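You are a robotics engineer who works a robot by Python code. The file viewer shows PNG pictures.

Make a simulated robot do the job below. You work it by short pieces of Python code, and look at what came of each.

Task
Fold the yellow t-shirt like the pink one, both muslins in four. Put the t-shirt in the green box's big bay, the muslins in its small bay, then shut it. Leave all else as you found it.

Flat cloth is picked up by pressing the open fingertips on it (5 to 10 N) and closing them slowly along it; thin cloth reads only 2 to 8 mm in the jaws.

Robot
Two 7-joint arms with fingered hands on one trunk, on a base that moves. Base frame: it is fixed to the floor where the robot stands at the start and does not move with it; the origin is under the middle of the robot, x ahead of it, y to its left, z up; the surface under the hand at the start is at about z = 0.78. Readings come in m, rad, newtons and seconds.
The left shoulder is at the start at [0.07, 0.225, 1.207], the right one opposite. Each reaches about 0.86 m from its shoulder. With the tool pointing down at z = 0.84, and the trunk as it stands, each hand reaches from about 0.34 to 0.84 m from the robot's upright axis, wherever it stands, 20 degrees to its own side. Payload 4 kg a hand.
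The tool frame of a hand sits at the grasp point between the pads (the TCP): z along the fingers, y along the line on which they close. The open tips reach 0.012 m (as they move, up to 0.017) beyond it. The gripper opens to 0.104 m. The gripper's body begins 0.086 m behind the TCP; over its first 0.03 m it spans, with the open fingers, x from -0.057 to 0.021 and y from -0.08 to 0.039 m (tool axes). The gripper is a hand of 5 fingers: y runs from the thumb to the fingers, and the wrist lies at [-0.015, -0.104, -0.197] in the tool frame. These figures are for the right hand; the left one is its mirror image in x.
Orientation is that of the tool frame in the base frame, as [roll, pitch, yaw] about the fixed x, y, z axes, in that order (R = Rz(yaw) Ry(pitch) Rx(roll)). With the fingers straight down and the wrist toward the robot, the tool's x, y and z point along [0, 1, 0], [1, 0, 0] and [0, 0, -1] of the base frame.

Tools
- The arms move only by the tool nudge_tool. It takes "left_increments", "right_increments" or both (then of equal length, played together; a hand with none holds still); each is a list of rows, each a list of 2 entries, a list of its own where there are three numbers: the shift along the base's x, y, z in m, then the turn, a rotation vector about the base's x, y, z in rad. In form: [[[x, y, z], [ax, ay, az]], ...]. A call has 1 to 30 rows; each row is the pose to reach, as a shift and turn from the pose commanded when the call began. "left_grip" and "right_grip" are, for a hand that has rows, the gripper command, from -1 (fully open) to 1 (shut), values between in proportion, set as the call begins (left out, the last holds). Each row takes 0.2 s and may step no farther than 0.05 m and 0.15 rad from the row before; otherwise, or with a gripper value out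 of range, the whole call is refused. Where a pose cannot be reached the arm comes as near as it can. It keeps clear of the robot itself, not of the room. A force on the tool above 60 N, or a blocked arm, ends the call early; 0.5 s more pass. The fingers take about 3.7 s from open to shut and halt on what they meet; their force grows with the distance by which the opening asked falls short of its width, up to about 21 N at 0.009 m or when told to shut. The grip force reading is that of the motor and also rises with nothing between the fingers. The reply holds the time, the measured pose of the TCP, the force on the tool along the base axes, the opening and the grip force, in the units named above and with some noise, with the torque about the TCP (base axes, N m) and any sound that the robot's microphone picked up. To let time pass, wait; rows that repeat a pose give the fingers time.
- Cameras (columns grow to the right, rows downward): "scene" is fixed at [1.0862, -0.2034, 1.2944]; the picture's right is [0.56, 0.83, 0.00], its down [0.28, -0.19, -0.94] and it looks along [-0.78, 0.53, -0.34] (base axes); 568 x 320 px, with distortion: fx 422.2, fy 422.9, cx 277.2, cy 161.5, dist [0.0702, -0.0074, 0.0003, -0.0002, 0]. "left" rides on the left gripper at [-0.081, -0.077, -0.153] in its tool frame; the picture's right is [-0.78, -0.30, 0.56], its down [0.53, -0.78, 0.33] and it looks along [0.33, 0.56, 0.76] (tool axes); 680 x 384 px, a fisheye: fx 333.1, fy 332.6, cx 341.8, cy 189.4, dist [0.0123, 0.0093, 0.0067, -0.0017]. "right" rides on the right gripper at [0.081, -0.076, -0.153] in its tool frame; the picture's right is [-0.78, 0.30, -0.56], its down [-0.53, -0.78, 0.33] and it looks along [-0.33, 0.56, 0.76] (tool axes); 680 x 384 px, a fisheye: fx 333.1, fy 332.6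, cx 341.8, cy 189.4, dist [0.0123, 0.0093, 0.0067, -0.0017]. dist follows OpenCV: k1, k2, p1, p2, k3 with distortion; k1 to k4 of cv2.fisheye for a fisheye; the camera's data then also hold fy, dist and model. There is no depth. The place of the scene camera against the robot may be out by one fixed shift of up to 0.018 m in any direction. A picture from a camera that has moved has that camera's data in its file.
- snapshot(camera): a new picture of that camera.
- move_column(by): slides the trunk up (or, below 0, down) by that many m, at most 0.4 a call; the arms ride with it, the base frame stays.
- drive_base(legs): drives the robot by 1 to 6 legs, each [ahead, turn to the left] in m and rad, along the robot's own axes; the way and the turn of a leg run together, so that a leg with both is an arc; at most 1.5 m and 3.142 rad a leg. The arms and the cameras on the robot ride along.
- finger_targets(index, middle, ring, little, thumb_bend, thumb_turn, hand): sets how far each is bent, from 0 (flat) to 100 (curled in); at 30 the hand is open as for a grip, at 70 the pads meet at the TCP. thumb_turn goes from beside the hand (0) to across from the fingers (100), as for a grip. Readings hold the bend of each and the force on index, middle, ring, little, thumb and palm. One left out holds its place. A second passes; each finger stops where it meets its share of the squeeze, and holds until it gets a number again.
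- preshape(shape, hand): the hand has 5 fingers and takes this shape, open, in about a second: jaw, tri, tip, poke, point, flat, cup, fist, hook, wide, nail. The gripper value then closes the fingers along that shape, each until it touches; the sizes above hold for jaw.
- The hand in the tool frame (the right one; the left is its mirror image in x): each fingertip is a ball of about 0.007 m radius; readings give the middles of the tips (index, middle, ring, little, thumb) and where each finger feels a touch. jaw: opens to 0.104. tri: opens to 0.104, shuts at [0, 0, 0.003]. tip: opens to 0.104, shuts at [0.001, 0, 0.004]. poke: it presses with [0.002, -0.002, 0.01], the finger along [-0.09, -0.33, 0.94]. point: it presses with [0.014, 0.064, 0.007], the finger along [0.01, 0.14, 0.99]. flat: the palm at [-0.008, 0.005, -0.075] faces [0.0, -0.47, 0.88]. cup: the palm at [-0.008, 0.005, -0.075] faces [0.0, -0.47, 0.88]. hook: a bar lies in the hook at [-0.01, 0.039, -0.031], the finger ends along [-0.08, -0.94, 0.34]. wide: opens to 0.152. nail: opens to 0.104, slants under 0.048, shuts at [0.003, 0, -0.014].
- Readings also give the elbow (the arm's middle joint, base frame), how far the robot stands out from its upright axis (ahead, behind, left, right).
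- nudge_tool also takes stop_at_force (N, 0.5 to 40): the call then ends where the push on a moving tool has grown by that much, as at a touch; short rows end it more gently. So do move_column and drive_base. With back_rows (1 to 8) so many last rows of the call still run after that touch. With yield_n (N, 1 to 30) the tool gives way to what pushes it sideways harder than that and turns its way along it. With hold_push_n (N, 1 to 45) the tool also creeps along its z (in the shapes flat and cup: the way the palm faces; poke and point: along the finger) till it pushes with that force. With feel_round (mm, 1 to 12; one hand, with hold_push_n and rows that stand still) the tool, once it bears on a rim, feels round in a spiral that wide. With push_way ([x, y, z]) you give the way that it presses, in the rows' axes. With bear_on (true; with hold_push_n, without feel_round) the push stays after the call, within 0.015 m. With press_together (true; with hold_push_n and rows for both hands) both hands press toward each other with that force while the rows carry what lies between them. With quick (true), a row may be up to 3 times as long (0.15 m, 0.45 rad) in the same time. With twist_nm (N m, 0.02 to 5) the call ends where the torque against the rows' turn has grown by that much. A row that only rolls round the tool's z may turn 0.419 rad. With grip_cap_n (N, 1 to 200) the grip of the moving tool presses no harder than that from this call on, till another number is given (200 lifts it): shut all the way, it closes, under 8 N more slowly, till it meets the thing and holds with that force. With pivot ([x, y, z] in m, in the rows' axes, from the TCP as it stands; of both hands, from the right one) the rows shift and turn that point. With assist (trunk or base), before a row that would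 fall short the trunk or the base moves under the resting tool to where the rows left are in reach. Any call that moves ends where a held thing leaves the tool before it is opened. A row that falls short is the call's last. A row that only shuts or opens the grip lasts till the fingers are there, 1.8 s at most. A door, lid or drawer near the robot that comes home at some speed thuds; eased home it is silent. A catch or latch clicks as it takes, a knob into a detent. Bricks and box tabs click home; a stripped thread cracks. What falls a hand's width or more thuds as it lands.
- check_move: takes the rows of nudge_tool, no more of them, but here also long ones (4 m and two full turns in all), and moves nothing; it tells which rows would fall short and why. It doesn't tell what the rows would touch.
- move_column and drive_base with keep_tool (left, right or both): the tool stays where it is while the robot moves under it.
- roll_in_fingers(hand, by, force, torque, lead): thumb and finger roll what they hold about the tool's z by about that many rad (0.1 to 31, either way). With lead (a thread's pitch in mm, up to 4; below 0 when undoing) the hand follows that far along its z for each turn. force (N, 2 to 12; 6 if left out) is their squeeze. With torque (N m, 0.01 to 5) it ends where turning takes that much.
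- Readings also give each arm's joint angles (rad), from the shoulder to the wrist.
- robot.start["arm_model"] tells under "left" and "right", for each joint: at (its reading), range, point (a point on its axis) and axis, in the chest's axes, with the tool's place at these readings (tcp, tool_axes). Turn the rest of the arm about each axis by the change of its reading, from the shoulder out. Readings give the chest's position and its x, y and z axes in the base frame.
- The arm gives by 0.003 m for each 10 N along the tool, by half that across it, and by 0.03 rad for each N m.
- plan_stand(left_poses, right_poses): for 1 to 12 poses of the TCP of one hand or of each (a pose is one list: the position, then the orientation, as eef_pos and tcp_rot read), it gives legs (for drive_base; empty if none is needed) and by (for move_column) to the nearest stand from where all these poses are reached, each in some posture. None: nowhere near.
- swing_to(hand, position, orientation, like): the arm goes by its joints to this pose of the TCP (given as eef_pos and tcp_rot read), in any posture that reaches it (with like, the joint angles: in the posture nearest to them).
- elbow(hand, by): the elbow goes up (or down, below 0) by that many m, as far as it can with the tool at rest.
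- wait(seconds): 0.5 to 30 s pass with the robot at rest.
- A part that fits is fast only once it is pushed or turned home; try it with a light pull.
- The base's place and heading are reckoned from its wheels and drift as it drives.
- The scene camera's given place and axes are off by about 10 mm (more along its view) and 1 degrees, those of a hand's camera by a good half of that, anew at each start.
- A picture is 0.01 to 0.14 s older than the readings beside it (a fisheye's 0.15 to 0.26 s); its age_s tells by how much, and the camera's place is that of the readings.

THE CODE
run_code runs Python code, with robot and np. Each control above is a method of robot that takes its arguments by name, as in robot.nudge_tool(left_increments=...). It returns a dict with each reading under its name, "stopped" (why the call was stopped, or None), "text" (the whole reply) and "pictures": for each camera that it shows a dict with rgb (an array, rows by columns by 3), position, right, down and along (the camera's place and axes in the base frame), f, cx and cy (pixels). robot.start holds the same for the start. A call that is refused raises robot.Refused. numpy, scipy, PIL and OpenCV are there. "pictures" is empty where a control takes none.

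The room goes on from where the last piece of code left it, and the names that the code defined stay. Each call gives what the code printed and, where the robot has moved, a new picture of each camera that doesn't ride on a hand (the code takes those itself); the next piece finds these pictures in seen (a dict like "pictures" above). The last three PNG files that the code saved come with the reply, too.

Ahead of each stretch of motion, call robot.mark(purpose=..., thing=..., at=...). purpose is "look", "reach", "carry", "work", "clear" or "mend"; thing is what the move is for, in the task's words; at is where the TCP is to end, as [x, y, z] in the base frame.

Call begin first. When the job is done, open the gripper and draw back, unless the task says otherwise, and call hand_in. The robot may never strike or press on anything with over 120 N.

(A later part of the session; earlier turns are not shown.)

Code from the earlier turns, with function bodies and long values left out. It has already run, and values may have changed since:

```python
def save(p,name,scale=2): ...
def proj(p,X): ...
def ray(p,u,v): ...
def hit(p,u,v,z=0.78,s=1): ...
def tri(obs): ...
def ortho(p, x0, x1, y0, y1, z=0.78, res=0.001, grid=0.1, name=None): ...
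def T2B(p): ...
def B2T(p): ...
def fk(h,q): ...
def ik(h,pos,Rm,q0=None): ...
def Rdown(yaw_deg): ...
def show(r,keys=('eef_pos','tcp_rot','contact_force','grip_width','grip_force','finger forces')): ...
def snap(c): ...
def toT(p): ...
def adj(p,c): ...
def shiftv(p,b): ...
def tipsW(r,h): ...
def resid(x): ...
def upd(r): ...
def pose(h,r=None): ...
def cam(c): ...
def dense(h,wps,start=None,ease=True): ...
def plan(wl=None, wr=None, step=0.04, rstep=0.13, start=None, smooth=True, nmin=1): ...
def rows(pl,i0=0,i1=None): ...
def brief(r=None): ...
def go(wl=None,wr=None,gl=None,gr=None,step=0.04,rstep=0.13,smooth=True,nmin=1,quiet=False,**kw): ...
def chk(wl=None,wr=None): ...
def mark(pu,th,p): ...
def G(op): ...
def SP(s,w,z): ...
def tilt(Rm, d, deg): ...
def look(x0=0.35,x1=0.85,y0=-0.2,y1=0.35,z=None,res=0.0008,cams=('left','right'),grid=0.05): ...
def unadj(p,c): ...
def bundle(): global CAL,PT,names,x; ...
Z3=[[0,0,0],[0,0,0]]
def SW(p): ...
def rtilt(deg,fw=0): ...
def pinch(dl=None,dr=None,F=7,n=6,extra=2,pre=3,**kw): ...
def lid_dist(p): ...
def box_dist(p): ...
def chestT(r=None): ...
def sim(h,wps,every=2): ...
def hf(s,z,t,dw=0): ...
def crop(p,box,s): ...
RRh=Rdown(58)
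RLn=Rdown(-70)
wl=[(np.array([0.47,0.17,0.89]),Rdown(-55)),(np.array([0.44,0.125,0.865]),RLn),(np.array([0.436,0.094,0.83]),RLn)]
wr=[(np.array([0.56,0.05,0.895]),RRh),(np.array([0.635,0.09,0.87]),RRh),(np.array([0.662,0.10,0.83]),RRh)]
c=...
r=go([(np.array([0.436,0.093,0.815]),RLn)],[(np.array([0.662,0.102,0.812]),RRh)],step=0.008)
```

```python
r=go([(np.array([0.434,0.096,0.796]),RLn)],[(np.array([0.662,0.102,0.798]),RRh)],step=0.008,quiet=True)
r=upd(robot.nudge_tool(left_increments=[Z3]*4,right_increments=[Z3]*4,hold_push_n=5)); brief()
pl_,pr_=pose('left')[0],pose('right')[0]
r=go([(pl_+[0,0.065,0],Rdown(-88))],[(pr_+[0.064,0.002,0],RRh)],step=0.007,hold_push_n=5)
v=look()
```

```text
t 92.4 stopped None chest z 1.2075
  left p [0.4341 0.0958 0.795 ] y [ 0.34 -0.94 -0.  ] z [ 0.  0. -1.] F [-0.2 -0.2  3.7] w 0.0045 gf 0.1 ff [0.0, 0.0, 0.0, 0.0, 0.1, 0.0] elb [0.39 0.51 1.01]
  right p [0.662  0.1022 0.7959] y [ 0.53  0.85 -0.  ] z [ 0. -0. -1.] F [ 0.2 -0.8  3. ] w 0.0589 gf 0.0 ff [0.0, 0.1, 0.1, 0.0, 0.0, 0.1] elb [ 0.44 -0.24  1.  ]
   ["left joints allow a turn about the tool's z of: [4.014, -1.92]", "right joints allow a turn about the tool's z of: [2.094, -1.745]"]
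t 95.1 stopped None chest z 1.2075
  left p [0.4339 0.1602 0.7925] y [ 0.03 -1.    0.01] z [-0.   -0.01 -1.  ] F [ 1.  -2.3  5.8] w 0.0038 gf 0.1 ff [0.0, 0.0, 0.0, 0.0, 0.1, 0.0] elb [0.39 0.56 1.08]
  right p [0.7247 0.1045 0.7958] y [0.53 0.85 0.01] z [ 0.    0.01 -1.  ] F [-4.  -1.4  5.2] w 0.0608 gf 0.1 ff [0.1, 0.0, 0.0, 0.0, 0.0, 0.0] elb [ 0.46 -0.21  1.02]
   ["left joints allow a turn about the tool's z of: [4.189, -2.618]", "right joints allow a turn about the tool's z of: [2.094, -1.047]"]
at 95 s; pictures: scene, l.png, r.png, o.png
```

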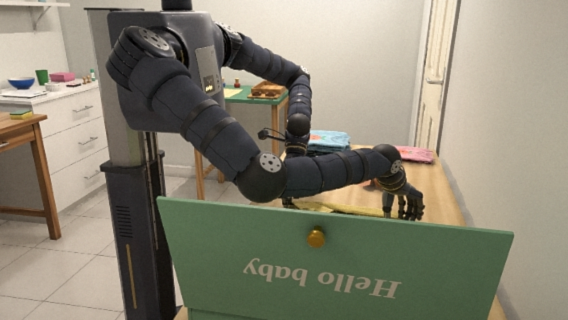

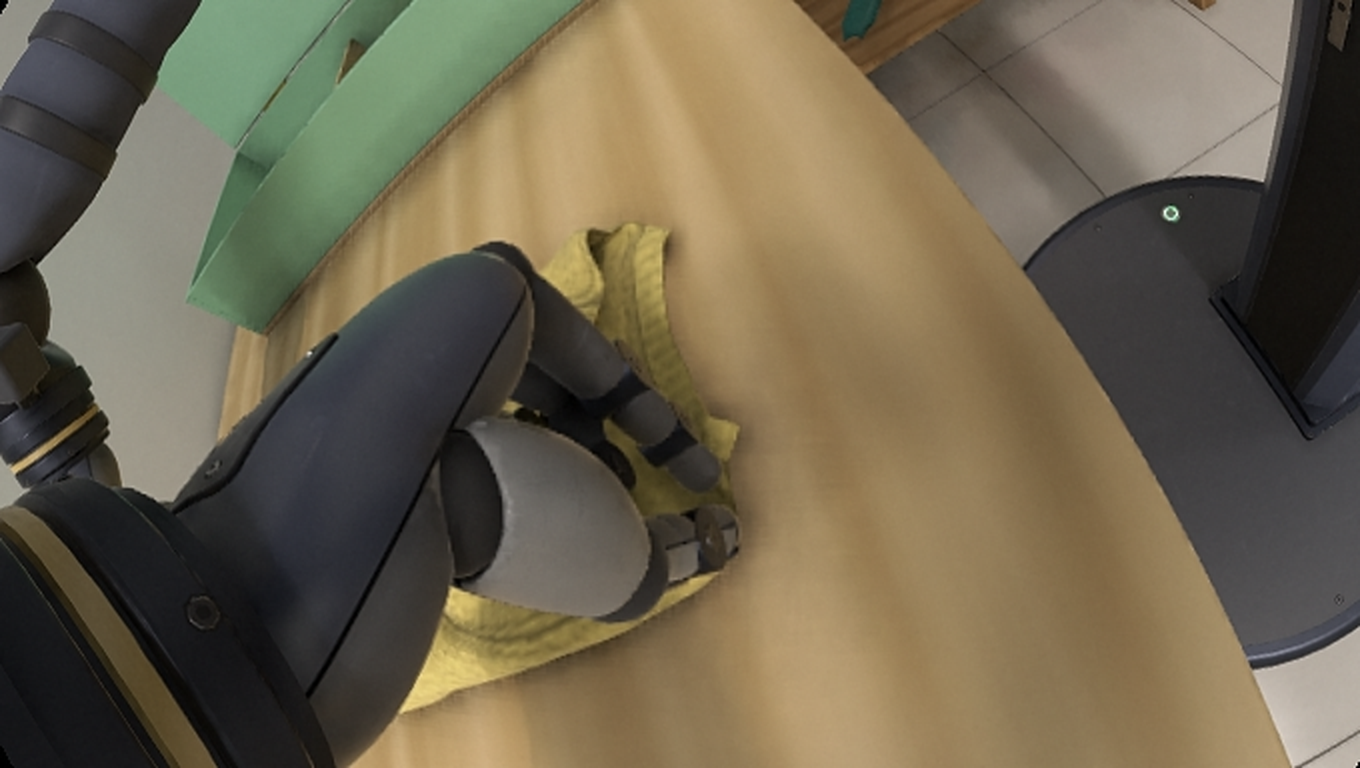

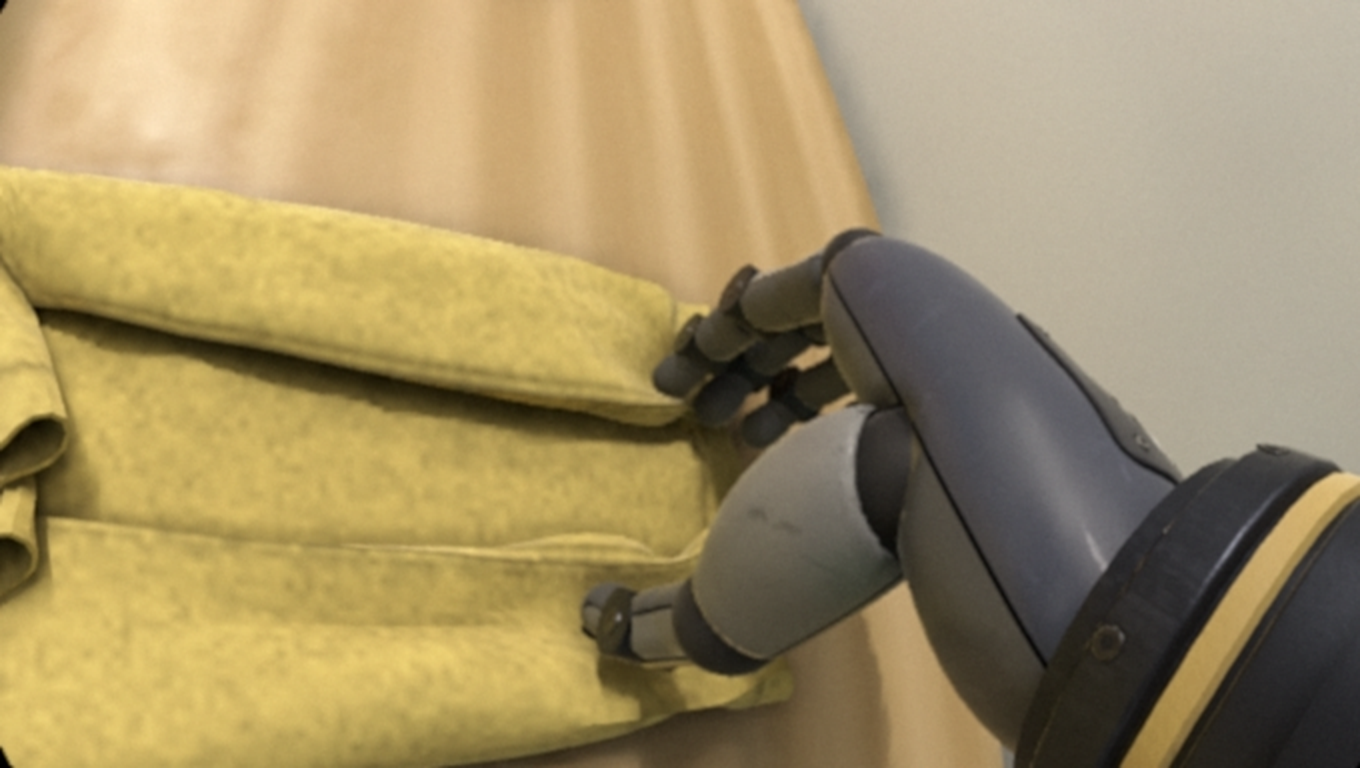

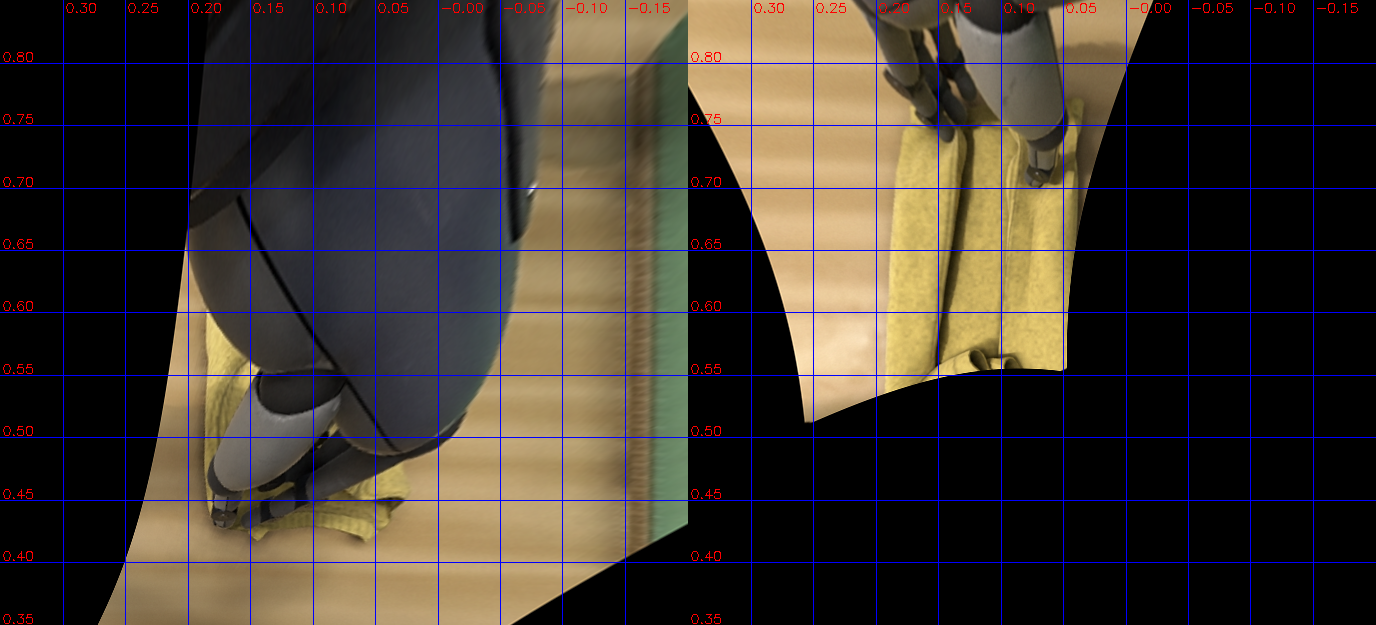

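```python
pl_,pr_=pose('left')[0],pose('right')[0]
r=go([(pl_+[0,0,0.03],None),(np.array([0.50,0.18,0.92]),Rdown(-65))],[(pr_+[0,0,0.03],None),(np.array([0.70,0.04,0.90]),Rdown(50))],gr=G(0.036),step=0.03)
v=look()
```

```text
t 96.6 stopped None chest z 1.2074
  left p [0.5007 0.1807 0.9185] y [ 0.42 -0.91 -0.  ] z [-0.01 -0.   -1.  ] F [-0.8 -0.6 -0.3] w 0.0054 gf 0.0 ff [0.1, 0.1, 0.0, 0.0, 0.0, 0.0] elb [0.39 0.58 1.12]
  right p [0.7007 0.0389 0.8971] y [ 0.64  0.77 -0.  ] z [-0. -0. -1.] F [-0.6 -0.4 -0.8] w 0.0346 gf 0.0 ff [0.0, 0.1, 0.1, 0.1, 0.1, 0.1] elb [ 0.45 -0.29  1.05]
   ["left joints allow a turn about the tool's z of: [3.665, -2.094]", "right joints allow a turn about the tool's z of: [3.142, -2.269]"]
at 97 s; pictures: scene, l.png, r.png, o.png
```

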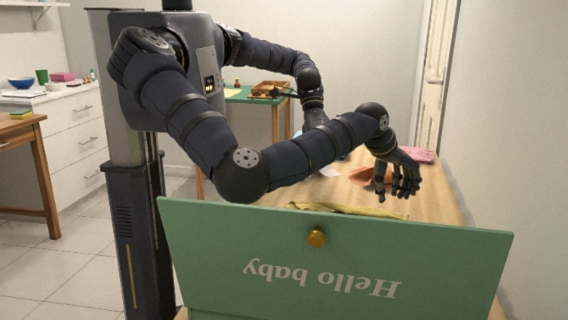

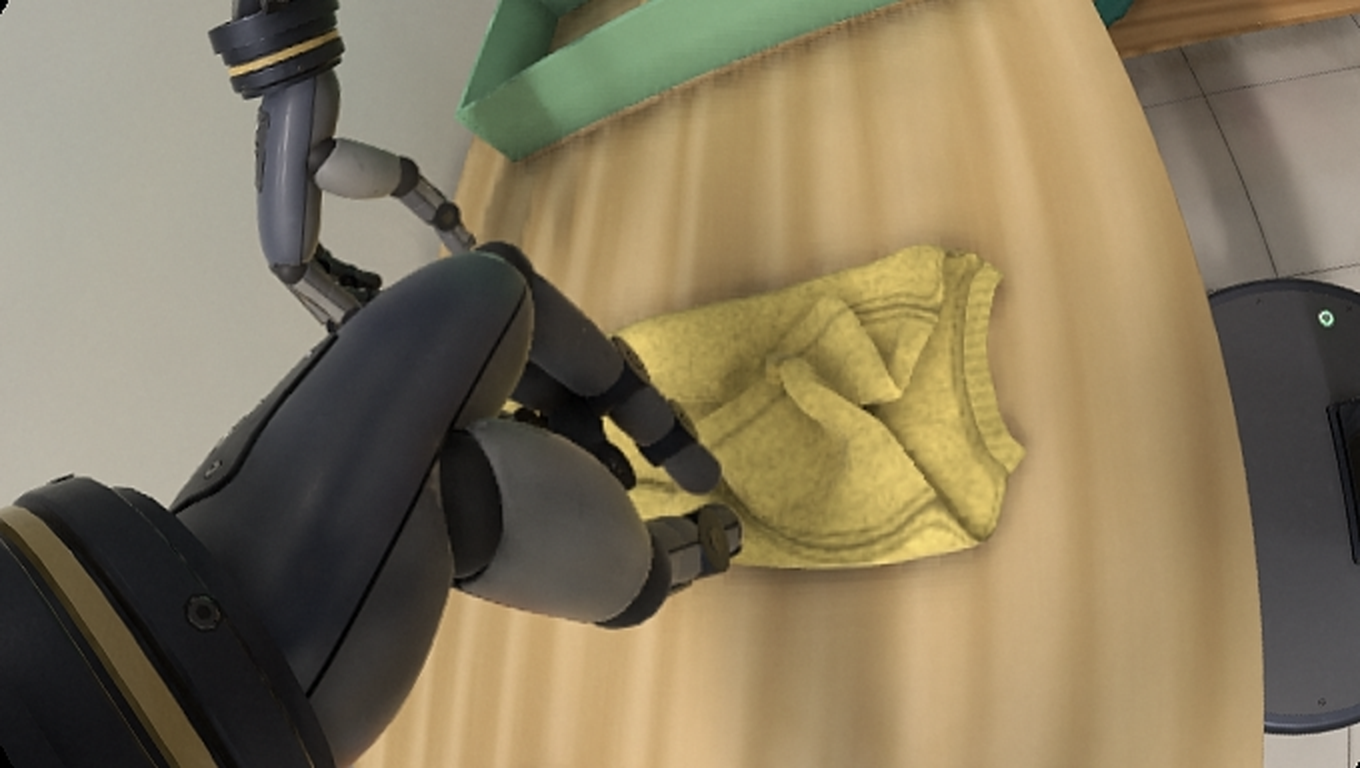

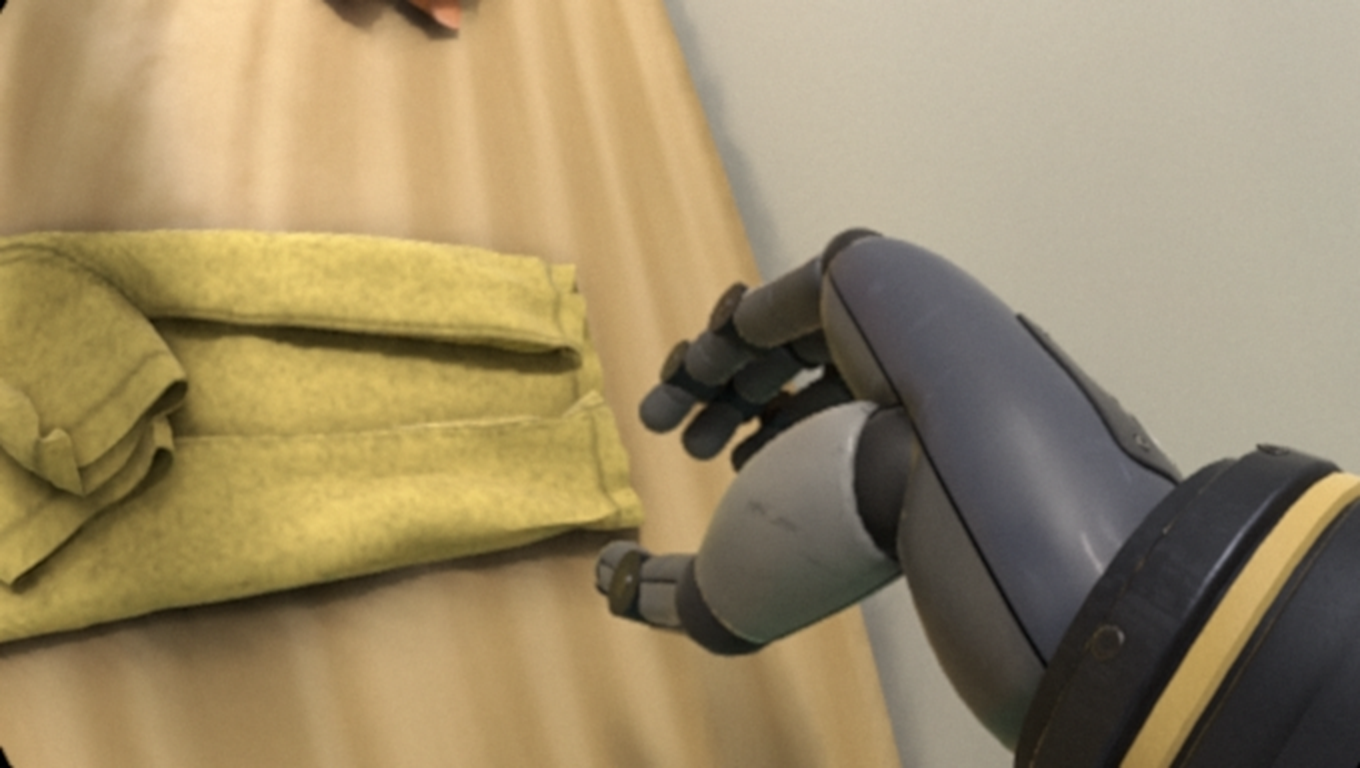

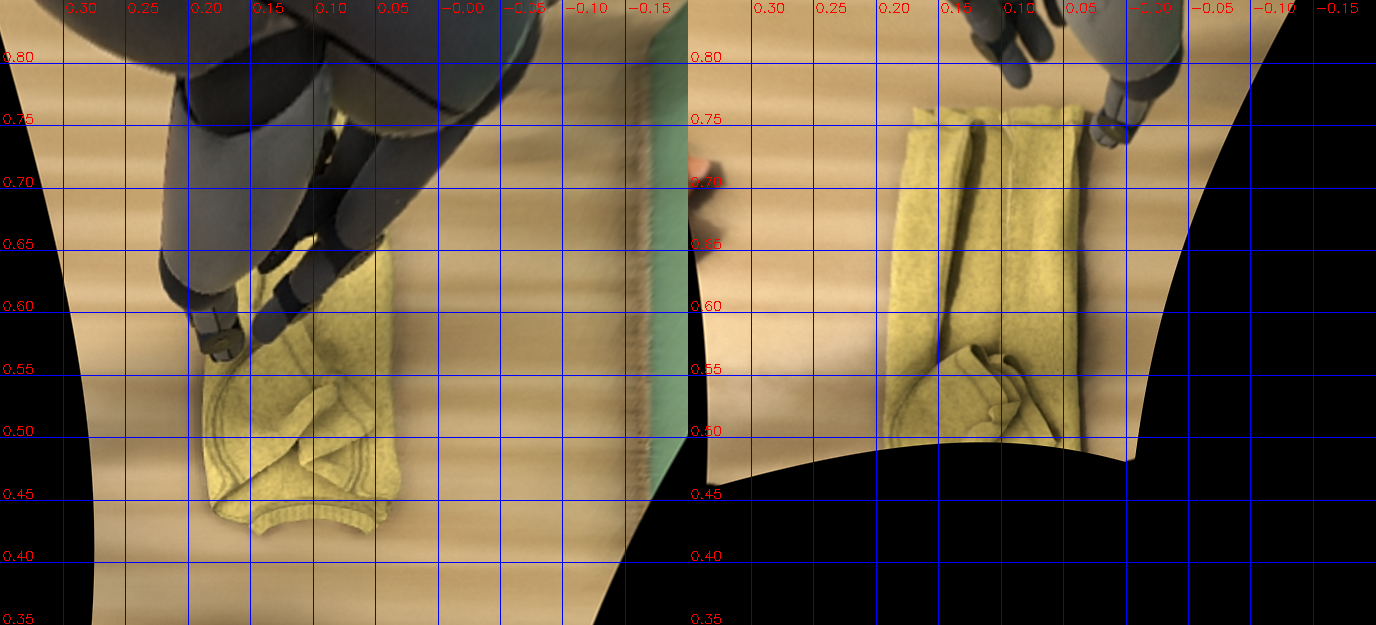

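```python
EU=np.array([1.,0,0]); EV=np.array([0,1.,0]); EZ=np.array([0,0,1.])
def A(*a): return np.array(a,float)
RL,RR=Rdown(-38),Rdown(38)
def hf(u,z,t,vl=0.159,vr=0.057): return (A(u,vl,z),tilt(RL,-EU,t) if t else RL),(A(u,vr,z),tilt(RR,-EU,t) if t else RR)
W=[hf(.73,.84,0),hf(.735,.795,0),hf(.70,.84,5),hf(.60,.895,18),hf(.51,.86,28),hf(.468,.817,32)]
c=chk([w[0] for w in W],[w[1] for w in W])
sim('right',[w[1] for w in W])
```

```text
every row is in reach
left fingertips at the last pose, as now bent (base frame): [[0.245, 0.435, 0.816], [0.212, 0.425, 0.857], [0.204, 0.437, 0.868], [0.198, 0.445, 0.877], [0.227, 0.435, 0.809]]
right fingertips at the last pose, as now bent (base frame): [[0.302, 0.386, 0.822], [0.318, 0.382, 0.828], [0.331, 0.378, 0.837], [0.341, 0.372, 0.853], [0.304, 0.338, 0.804]]
0 tcp [0.701 0.039 0.897] elb [ 0.45 -0.29  1.05] wr [ 0.65 -0.05  1.09] lid 0.153 box 0.187 err 0.000
2 tcp [0.732 0.057 0.825] elb [ 0.45 -0.25  1.02] wr [ 0.66 -0.02  1.02] lid 0.179 box 0.156 err 0.000
4 tcp [0.707 0.057 0.833] elb [ 0.43 -0.26  1.01] wr [ 0.62 -0.02  1.02] lid 0.159 box 0.146 err 0.000
6 tcp [0.64  0.057 0.884] elb [ 0.4 -0.3  1. ] wr [ 0.52 -0.02  1.06] lid 0.126 box 0.137 err 0.000
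8 tcp [0.565 0.057 0.888] elb [ 0.35 -0.31  0.97] wr [ 0.42 -0.02  1.04] lid 0.107 box 0.117 err 0.000
10 tcp [0.495 0.057 0.848] elb [ 0.28 -0.32  0.95] wr [ 0.33 -0.02  0.98] lid 0.132 box 0.129 err 0.000
11 tcp [0.468 0.057 0.817] elb [ 0.25 -0.33  0.95] wr [ 0.3  -0.02  0.95] lid 0.153 box 0.131 err 0.000
at 97 s; pictures: scene
```

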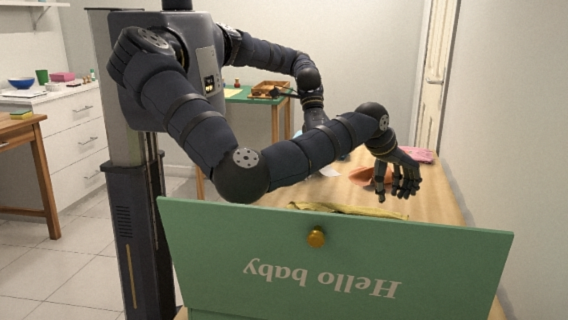

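```python
mark('reach','yellow t-shirt, hem corners',[0.735,0.108,0.795])
r=upd(robot.preshape(shape='jaw',hand='left'))
r=go([(A(.65,.175,.90),Rdown(-45)),(A(.728,.162,.85),RL),(A(.733,.158,.822),RL)],[(A(.715,.045,.88),Rdown(42)),(A(.73,.055,.85),RR),(A(.733,.058,.822),RR)],gl=G(0.036),step=0.018)
print(r['left_fingertips'])
v=look(0.6,0.82,0.0,0.22,res=0.0003,z=0.787,grid=0.02)
```

```text
t 101.5 stopped None chest z 1.2064
  left p [0.7326 0.1574 0.8219] y [ 0.79 -0.62 -0.01] z [-0.  0. -1.] F [-0.7  0.3  3.3] w 0.0362 gf 0.1 ff [0.0, 0.0, 0.0, 0.0, 0.0, 0.0] elb [0.47 0.47 1.08]
  right p [0.7325 0.0578 0.8218] y [ 0.78  0.62 -0.  ] z [-0. -0. -1.] F [-0.4  0.1 -0.6] w 0.0349 gf 0.0 ff [0.0, 0.0, 0.0, 0.0, 0.0, 0.0] elb [ 0.45 -0.25  1.02]
   ["left joints allow a turn about the tool's z of: [1.396, -1.745]", "right joints allow a turn about the tool's z of: [1.745, -1.396]"]
[[-0.0059, 0.0248, 0.0039], [0.0111, 0.0253, 0.0044], [0.0268, 0.0245, -0.0009], [0.043, 0.0279, -0.0122], [-0.0003, -0.0256, 0.0028]]
at 101 s; pictures: scene, l.png, r.png, o.png
```

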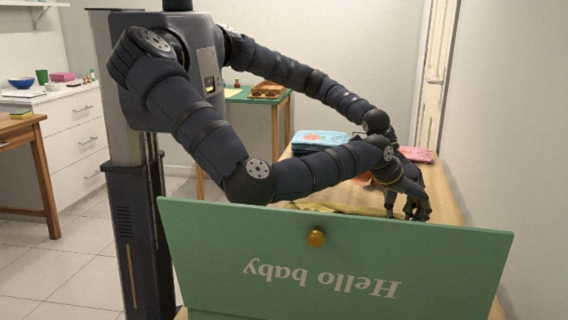

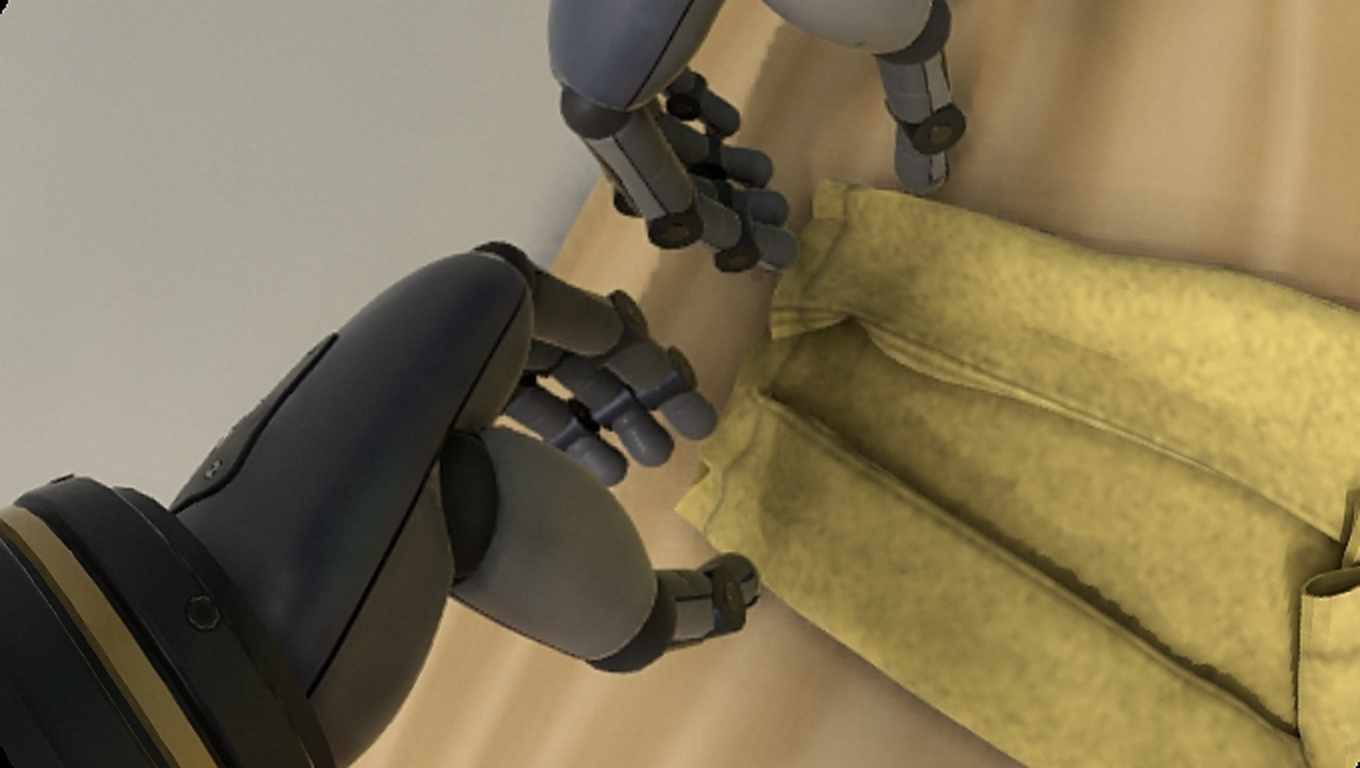

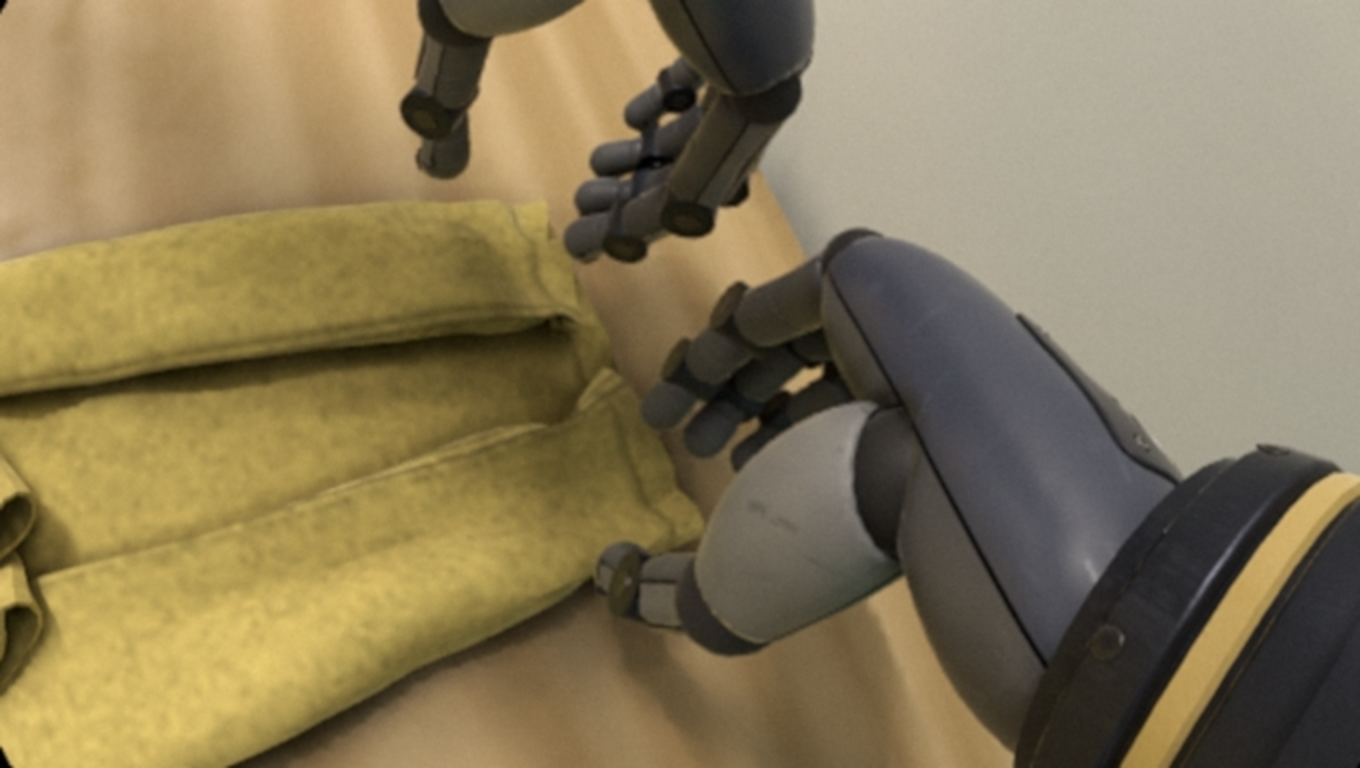

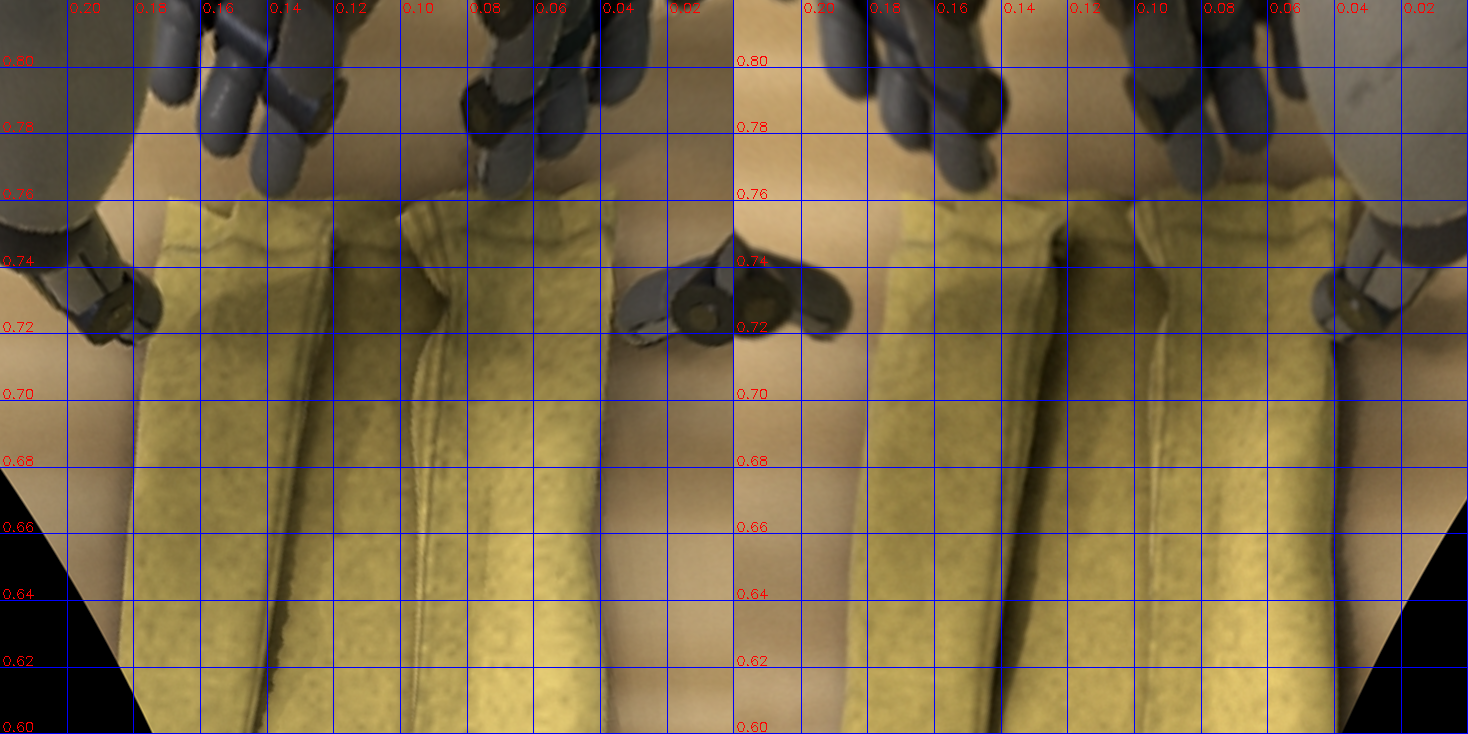

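```python
vl,vr=0.1525,0.0625
c=chk([(A(.731,vl,.795),RL)],[(A(.731,vr,.795),RR)])
if 'every row' in c['text']:
    r=go([(A(.731,vl,.80),RL)],[(A(.731,vr,.80),RR)],step=0.012,quiet=True)
    mark('work','yellow t-shirt, fold in half',[0.468,0.108,0.817])
    r=pinch(A(-0.008,0.004,0),A(-0.008,-0.004,0),pre=4,n=7,F=8)
    print(r['left_fingertips'],r['right_fingertips'])
    W=[hf(.715,.815,2,.157,.058),hf(.70,.84,5,.157,.058)]
    r=go([w[0] for w in W],[w[1] for w in W],step=0.012)
    v=look()
```

```text
every row is in reach
left fingertips at the last pose, as now bent (base frame): [[0.458, 0.605, 0.791], [0.456, 0.622, 0.791], [0.455, 0.638, 0.795], [0.457, 0.654, 0.807], [0.407, 0.607, 0.792]]
right fingertips at the last pose, as now bent (base frame): [[0.492, 0.569, 0.791], [0.509, 0.566, 0.791], [0.525, 0.564, 0.795], [0.541, 0.564, 0.807], [0.49, 0.517, 0.792]]
t 105.6 stopped None chest z 1.2064
  left p [0.7232 0.1558 0.7956] y [ 0.79 -0.62  0.01] z [ 0.01 -0.   -1.  ] F [ 1.2 -0.7  7.9] w 0.0 gf 20.7 ff [0.0, 0.1, 0.0, 0.0, 0.0, 0.0] elb [0.46 0.47 1.06]
  right p [0.7237 0.0606 0.7956] y [0.79 0.61 0.01] z [ 0.01  0.01 -1.  ] F [ 0.1 -1.3  7.9] w 0.0 gf 20.7 ff [0.0, 0.0, 0.1, 0.1, 0.1, 0.1] elb [ 0.44 -0.24  1.  ]
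   ["left joints allow a turn about the tool's z of: [1.396, -1.745]", "right joints allow a turn about the tool's z of: [1.745, -1.396]"]
[[-0.0083, 0.0073, 0.0055], [0.0095, 0.0031, 0.006], [0.0261, -0.0001, 0.0003], [0.0431, 0.002, -0.0121], [-0.0025, -0.0053, 0.0038]] [[0.0052, 0.0085, 0.0054], [-0.0102, 0.0062, 0.0043], [-0.0281, 0.0002, -0.0001], [-0.0428, 0.0021, -0.012], [0.0003, -0.0086, 0.0042]]
t 107.3 stopped None chest z 1.2064
  left p [0.6996 0.1583 0.8359] y [ 0.79 -0.62  0.06] z [ 0.08  0.01 -1.  ] F [ 0.5 -1.2 -0.5] w 0.0 gf 20.9 ff [0.0, 0.0, 0.0, 0.1, 0.1, 0.0] elb [0.45 0.49 1.07]
  right p [0.7    0.0557 0.8352] y [0.79 0.62 0.06] z [ 0.08 -0.   -1.  ] F [ 0.2 -1.   0.2] w 0.0 gf 20.6 ff [0.0, 0.1, 0.0, 0.0, 0.0, 0.0] elb [ 0.43 -0.27  1.01]
   ["left joints allow a turn about the tool's z of: [2.967, -1.745]", "right joints allow a turn about the tool's z of: [1.745, -2.443]"]
at 107 s; pictures: scene, l.png, r.png, o.png
```

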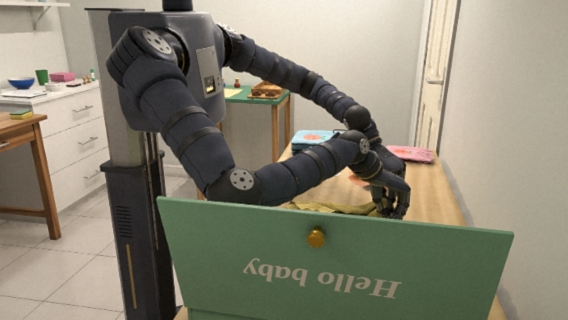

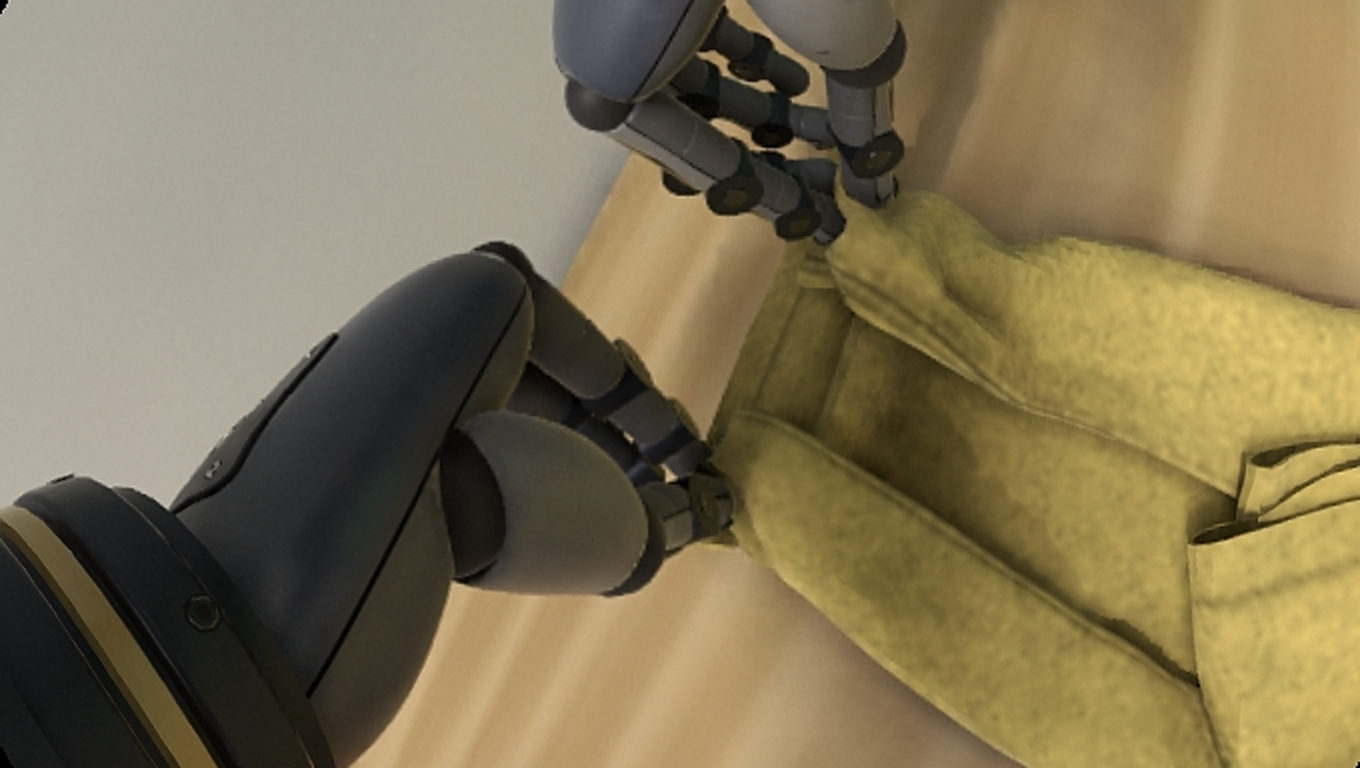

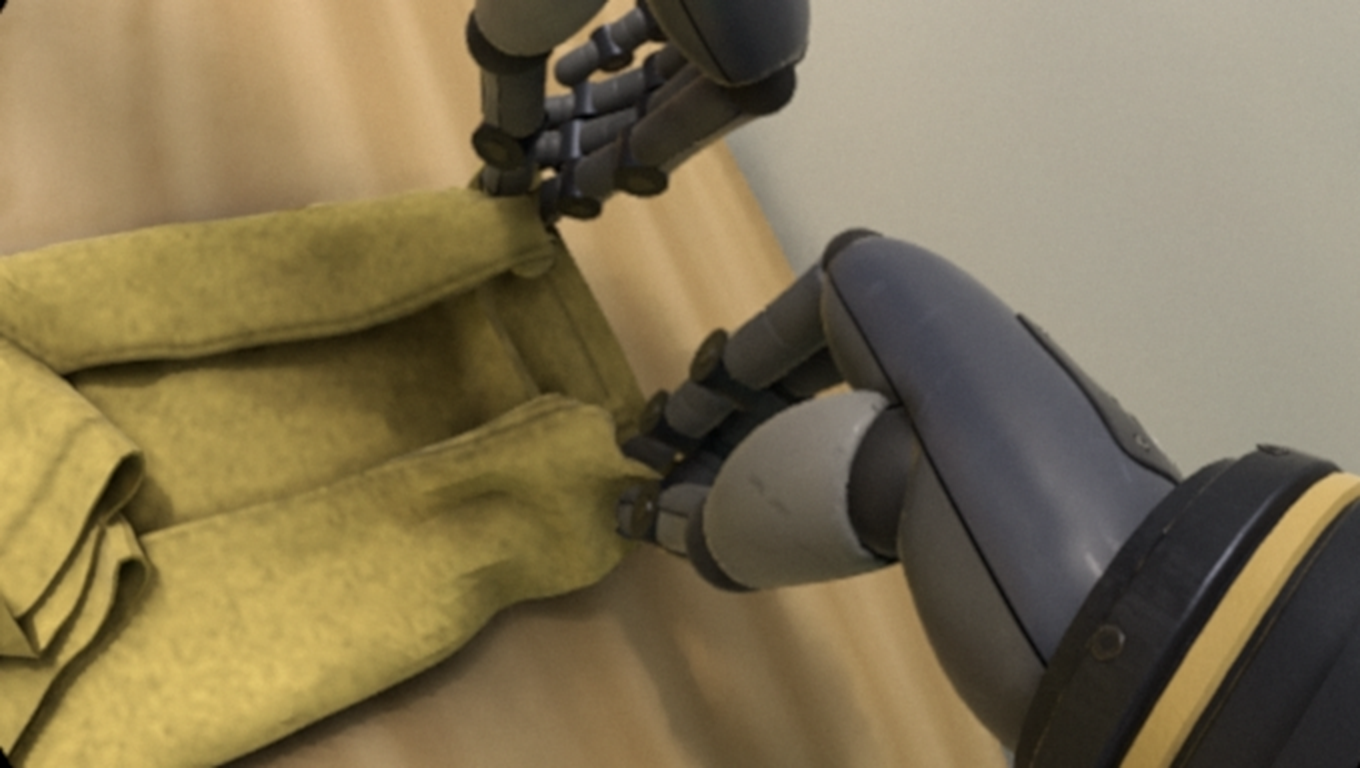

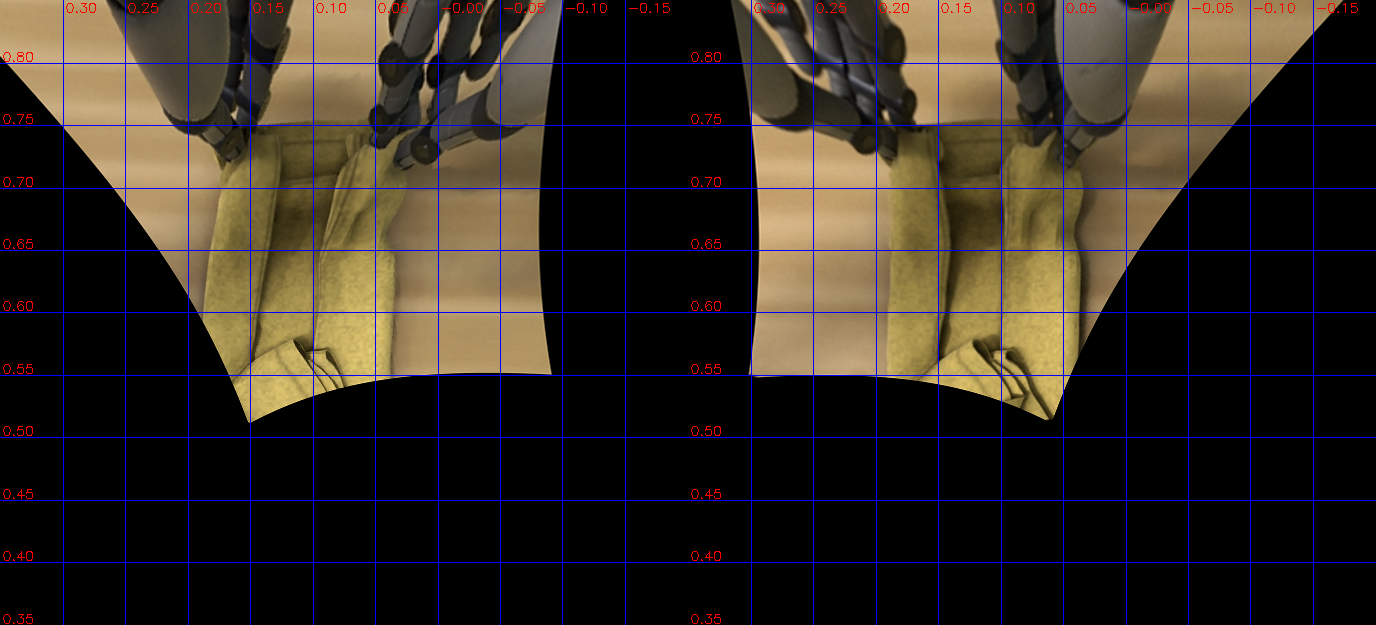

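```python
W=[hf(.665,.88,10,.158,.058),hf(.60,.908,18,.159,.060),hf(.535,.885,26,.160,.061),hf(.488,.84,31,.160,.062)]
r=go([w[0] for w in W],[w[1] for w in W],step=0.022)
print(lid_dist(B2T(r['right_elbow'])))
v=look()
```

```text
t 110.3 stopped None chest z 1.2074
  left p [0.4874 0.16   0.84  ] y [ 0.68 -0.61  0.41] z [ 0.52  0.   -0.86] F [ 1.1 -1.9  2.2] w 0.0 gf 21.0 ff [0.0, 0.1, 0.1, 0.0, 0.0, 0.0] elb [0.32 0.55 0.99]
  right p [0.4874 0.0623 0.8398] y [0.68 0.61 0.4 ] z [ 0.51 -0.01 -0.86] F [ 0.3  1.1 -0.4] w 0.0 gf 20.9 ff [0.1, 0.1, 0.1, 0.0, 0.1, 0.0] elb [ 0.28 -0.32  0.95]
   ["left joints allow a turn about the tool's z of: [3.316, -1.745]", "right joints allow a turn about the tool's z of: [1.745, -4.014]"]
0.13074589678980297
at 110 s; pictures: scene, l.png, r.png, o.png
```

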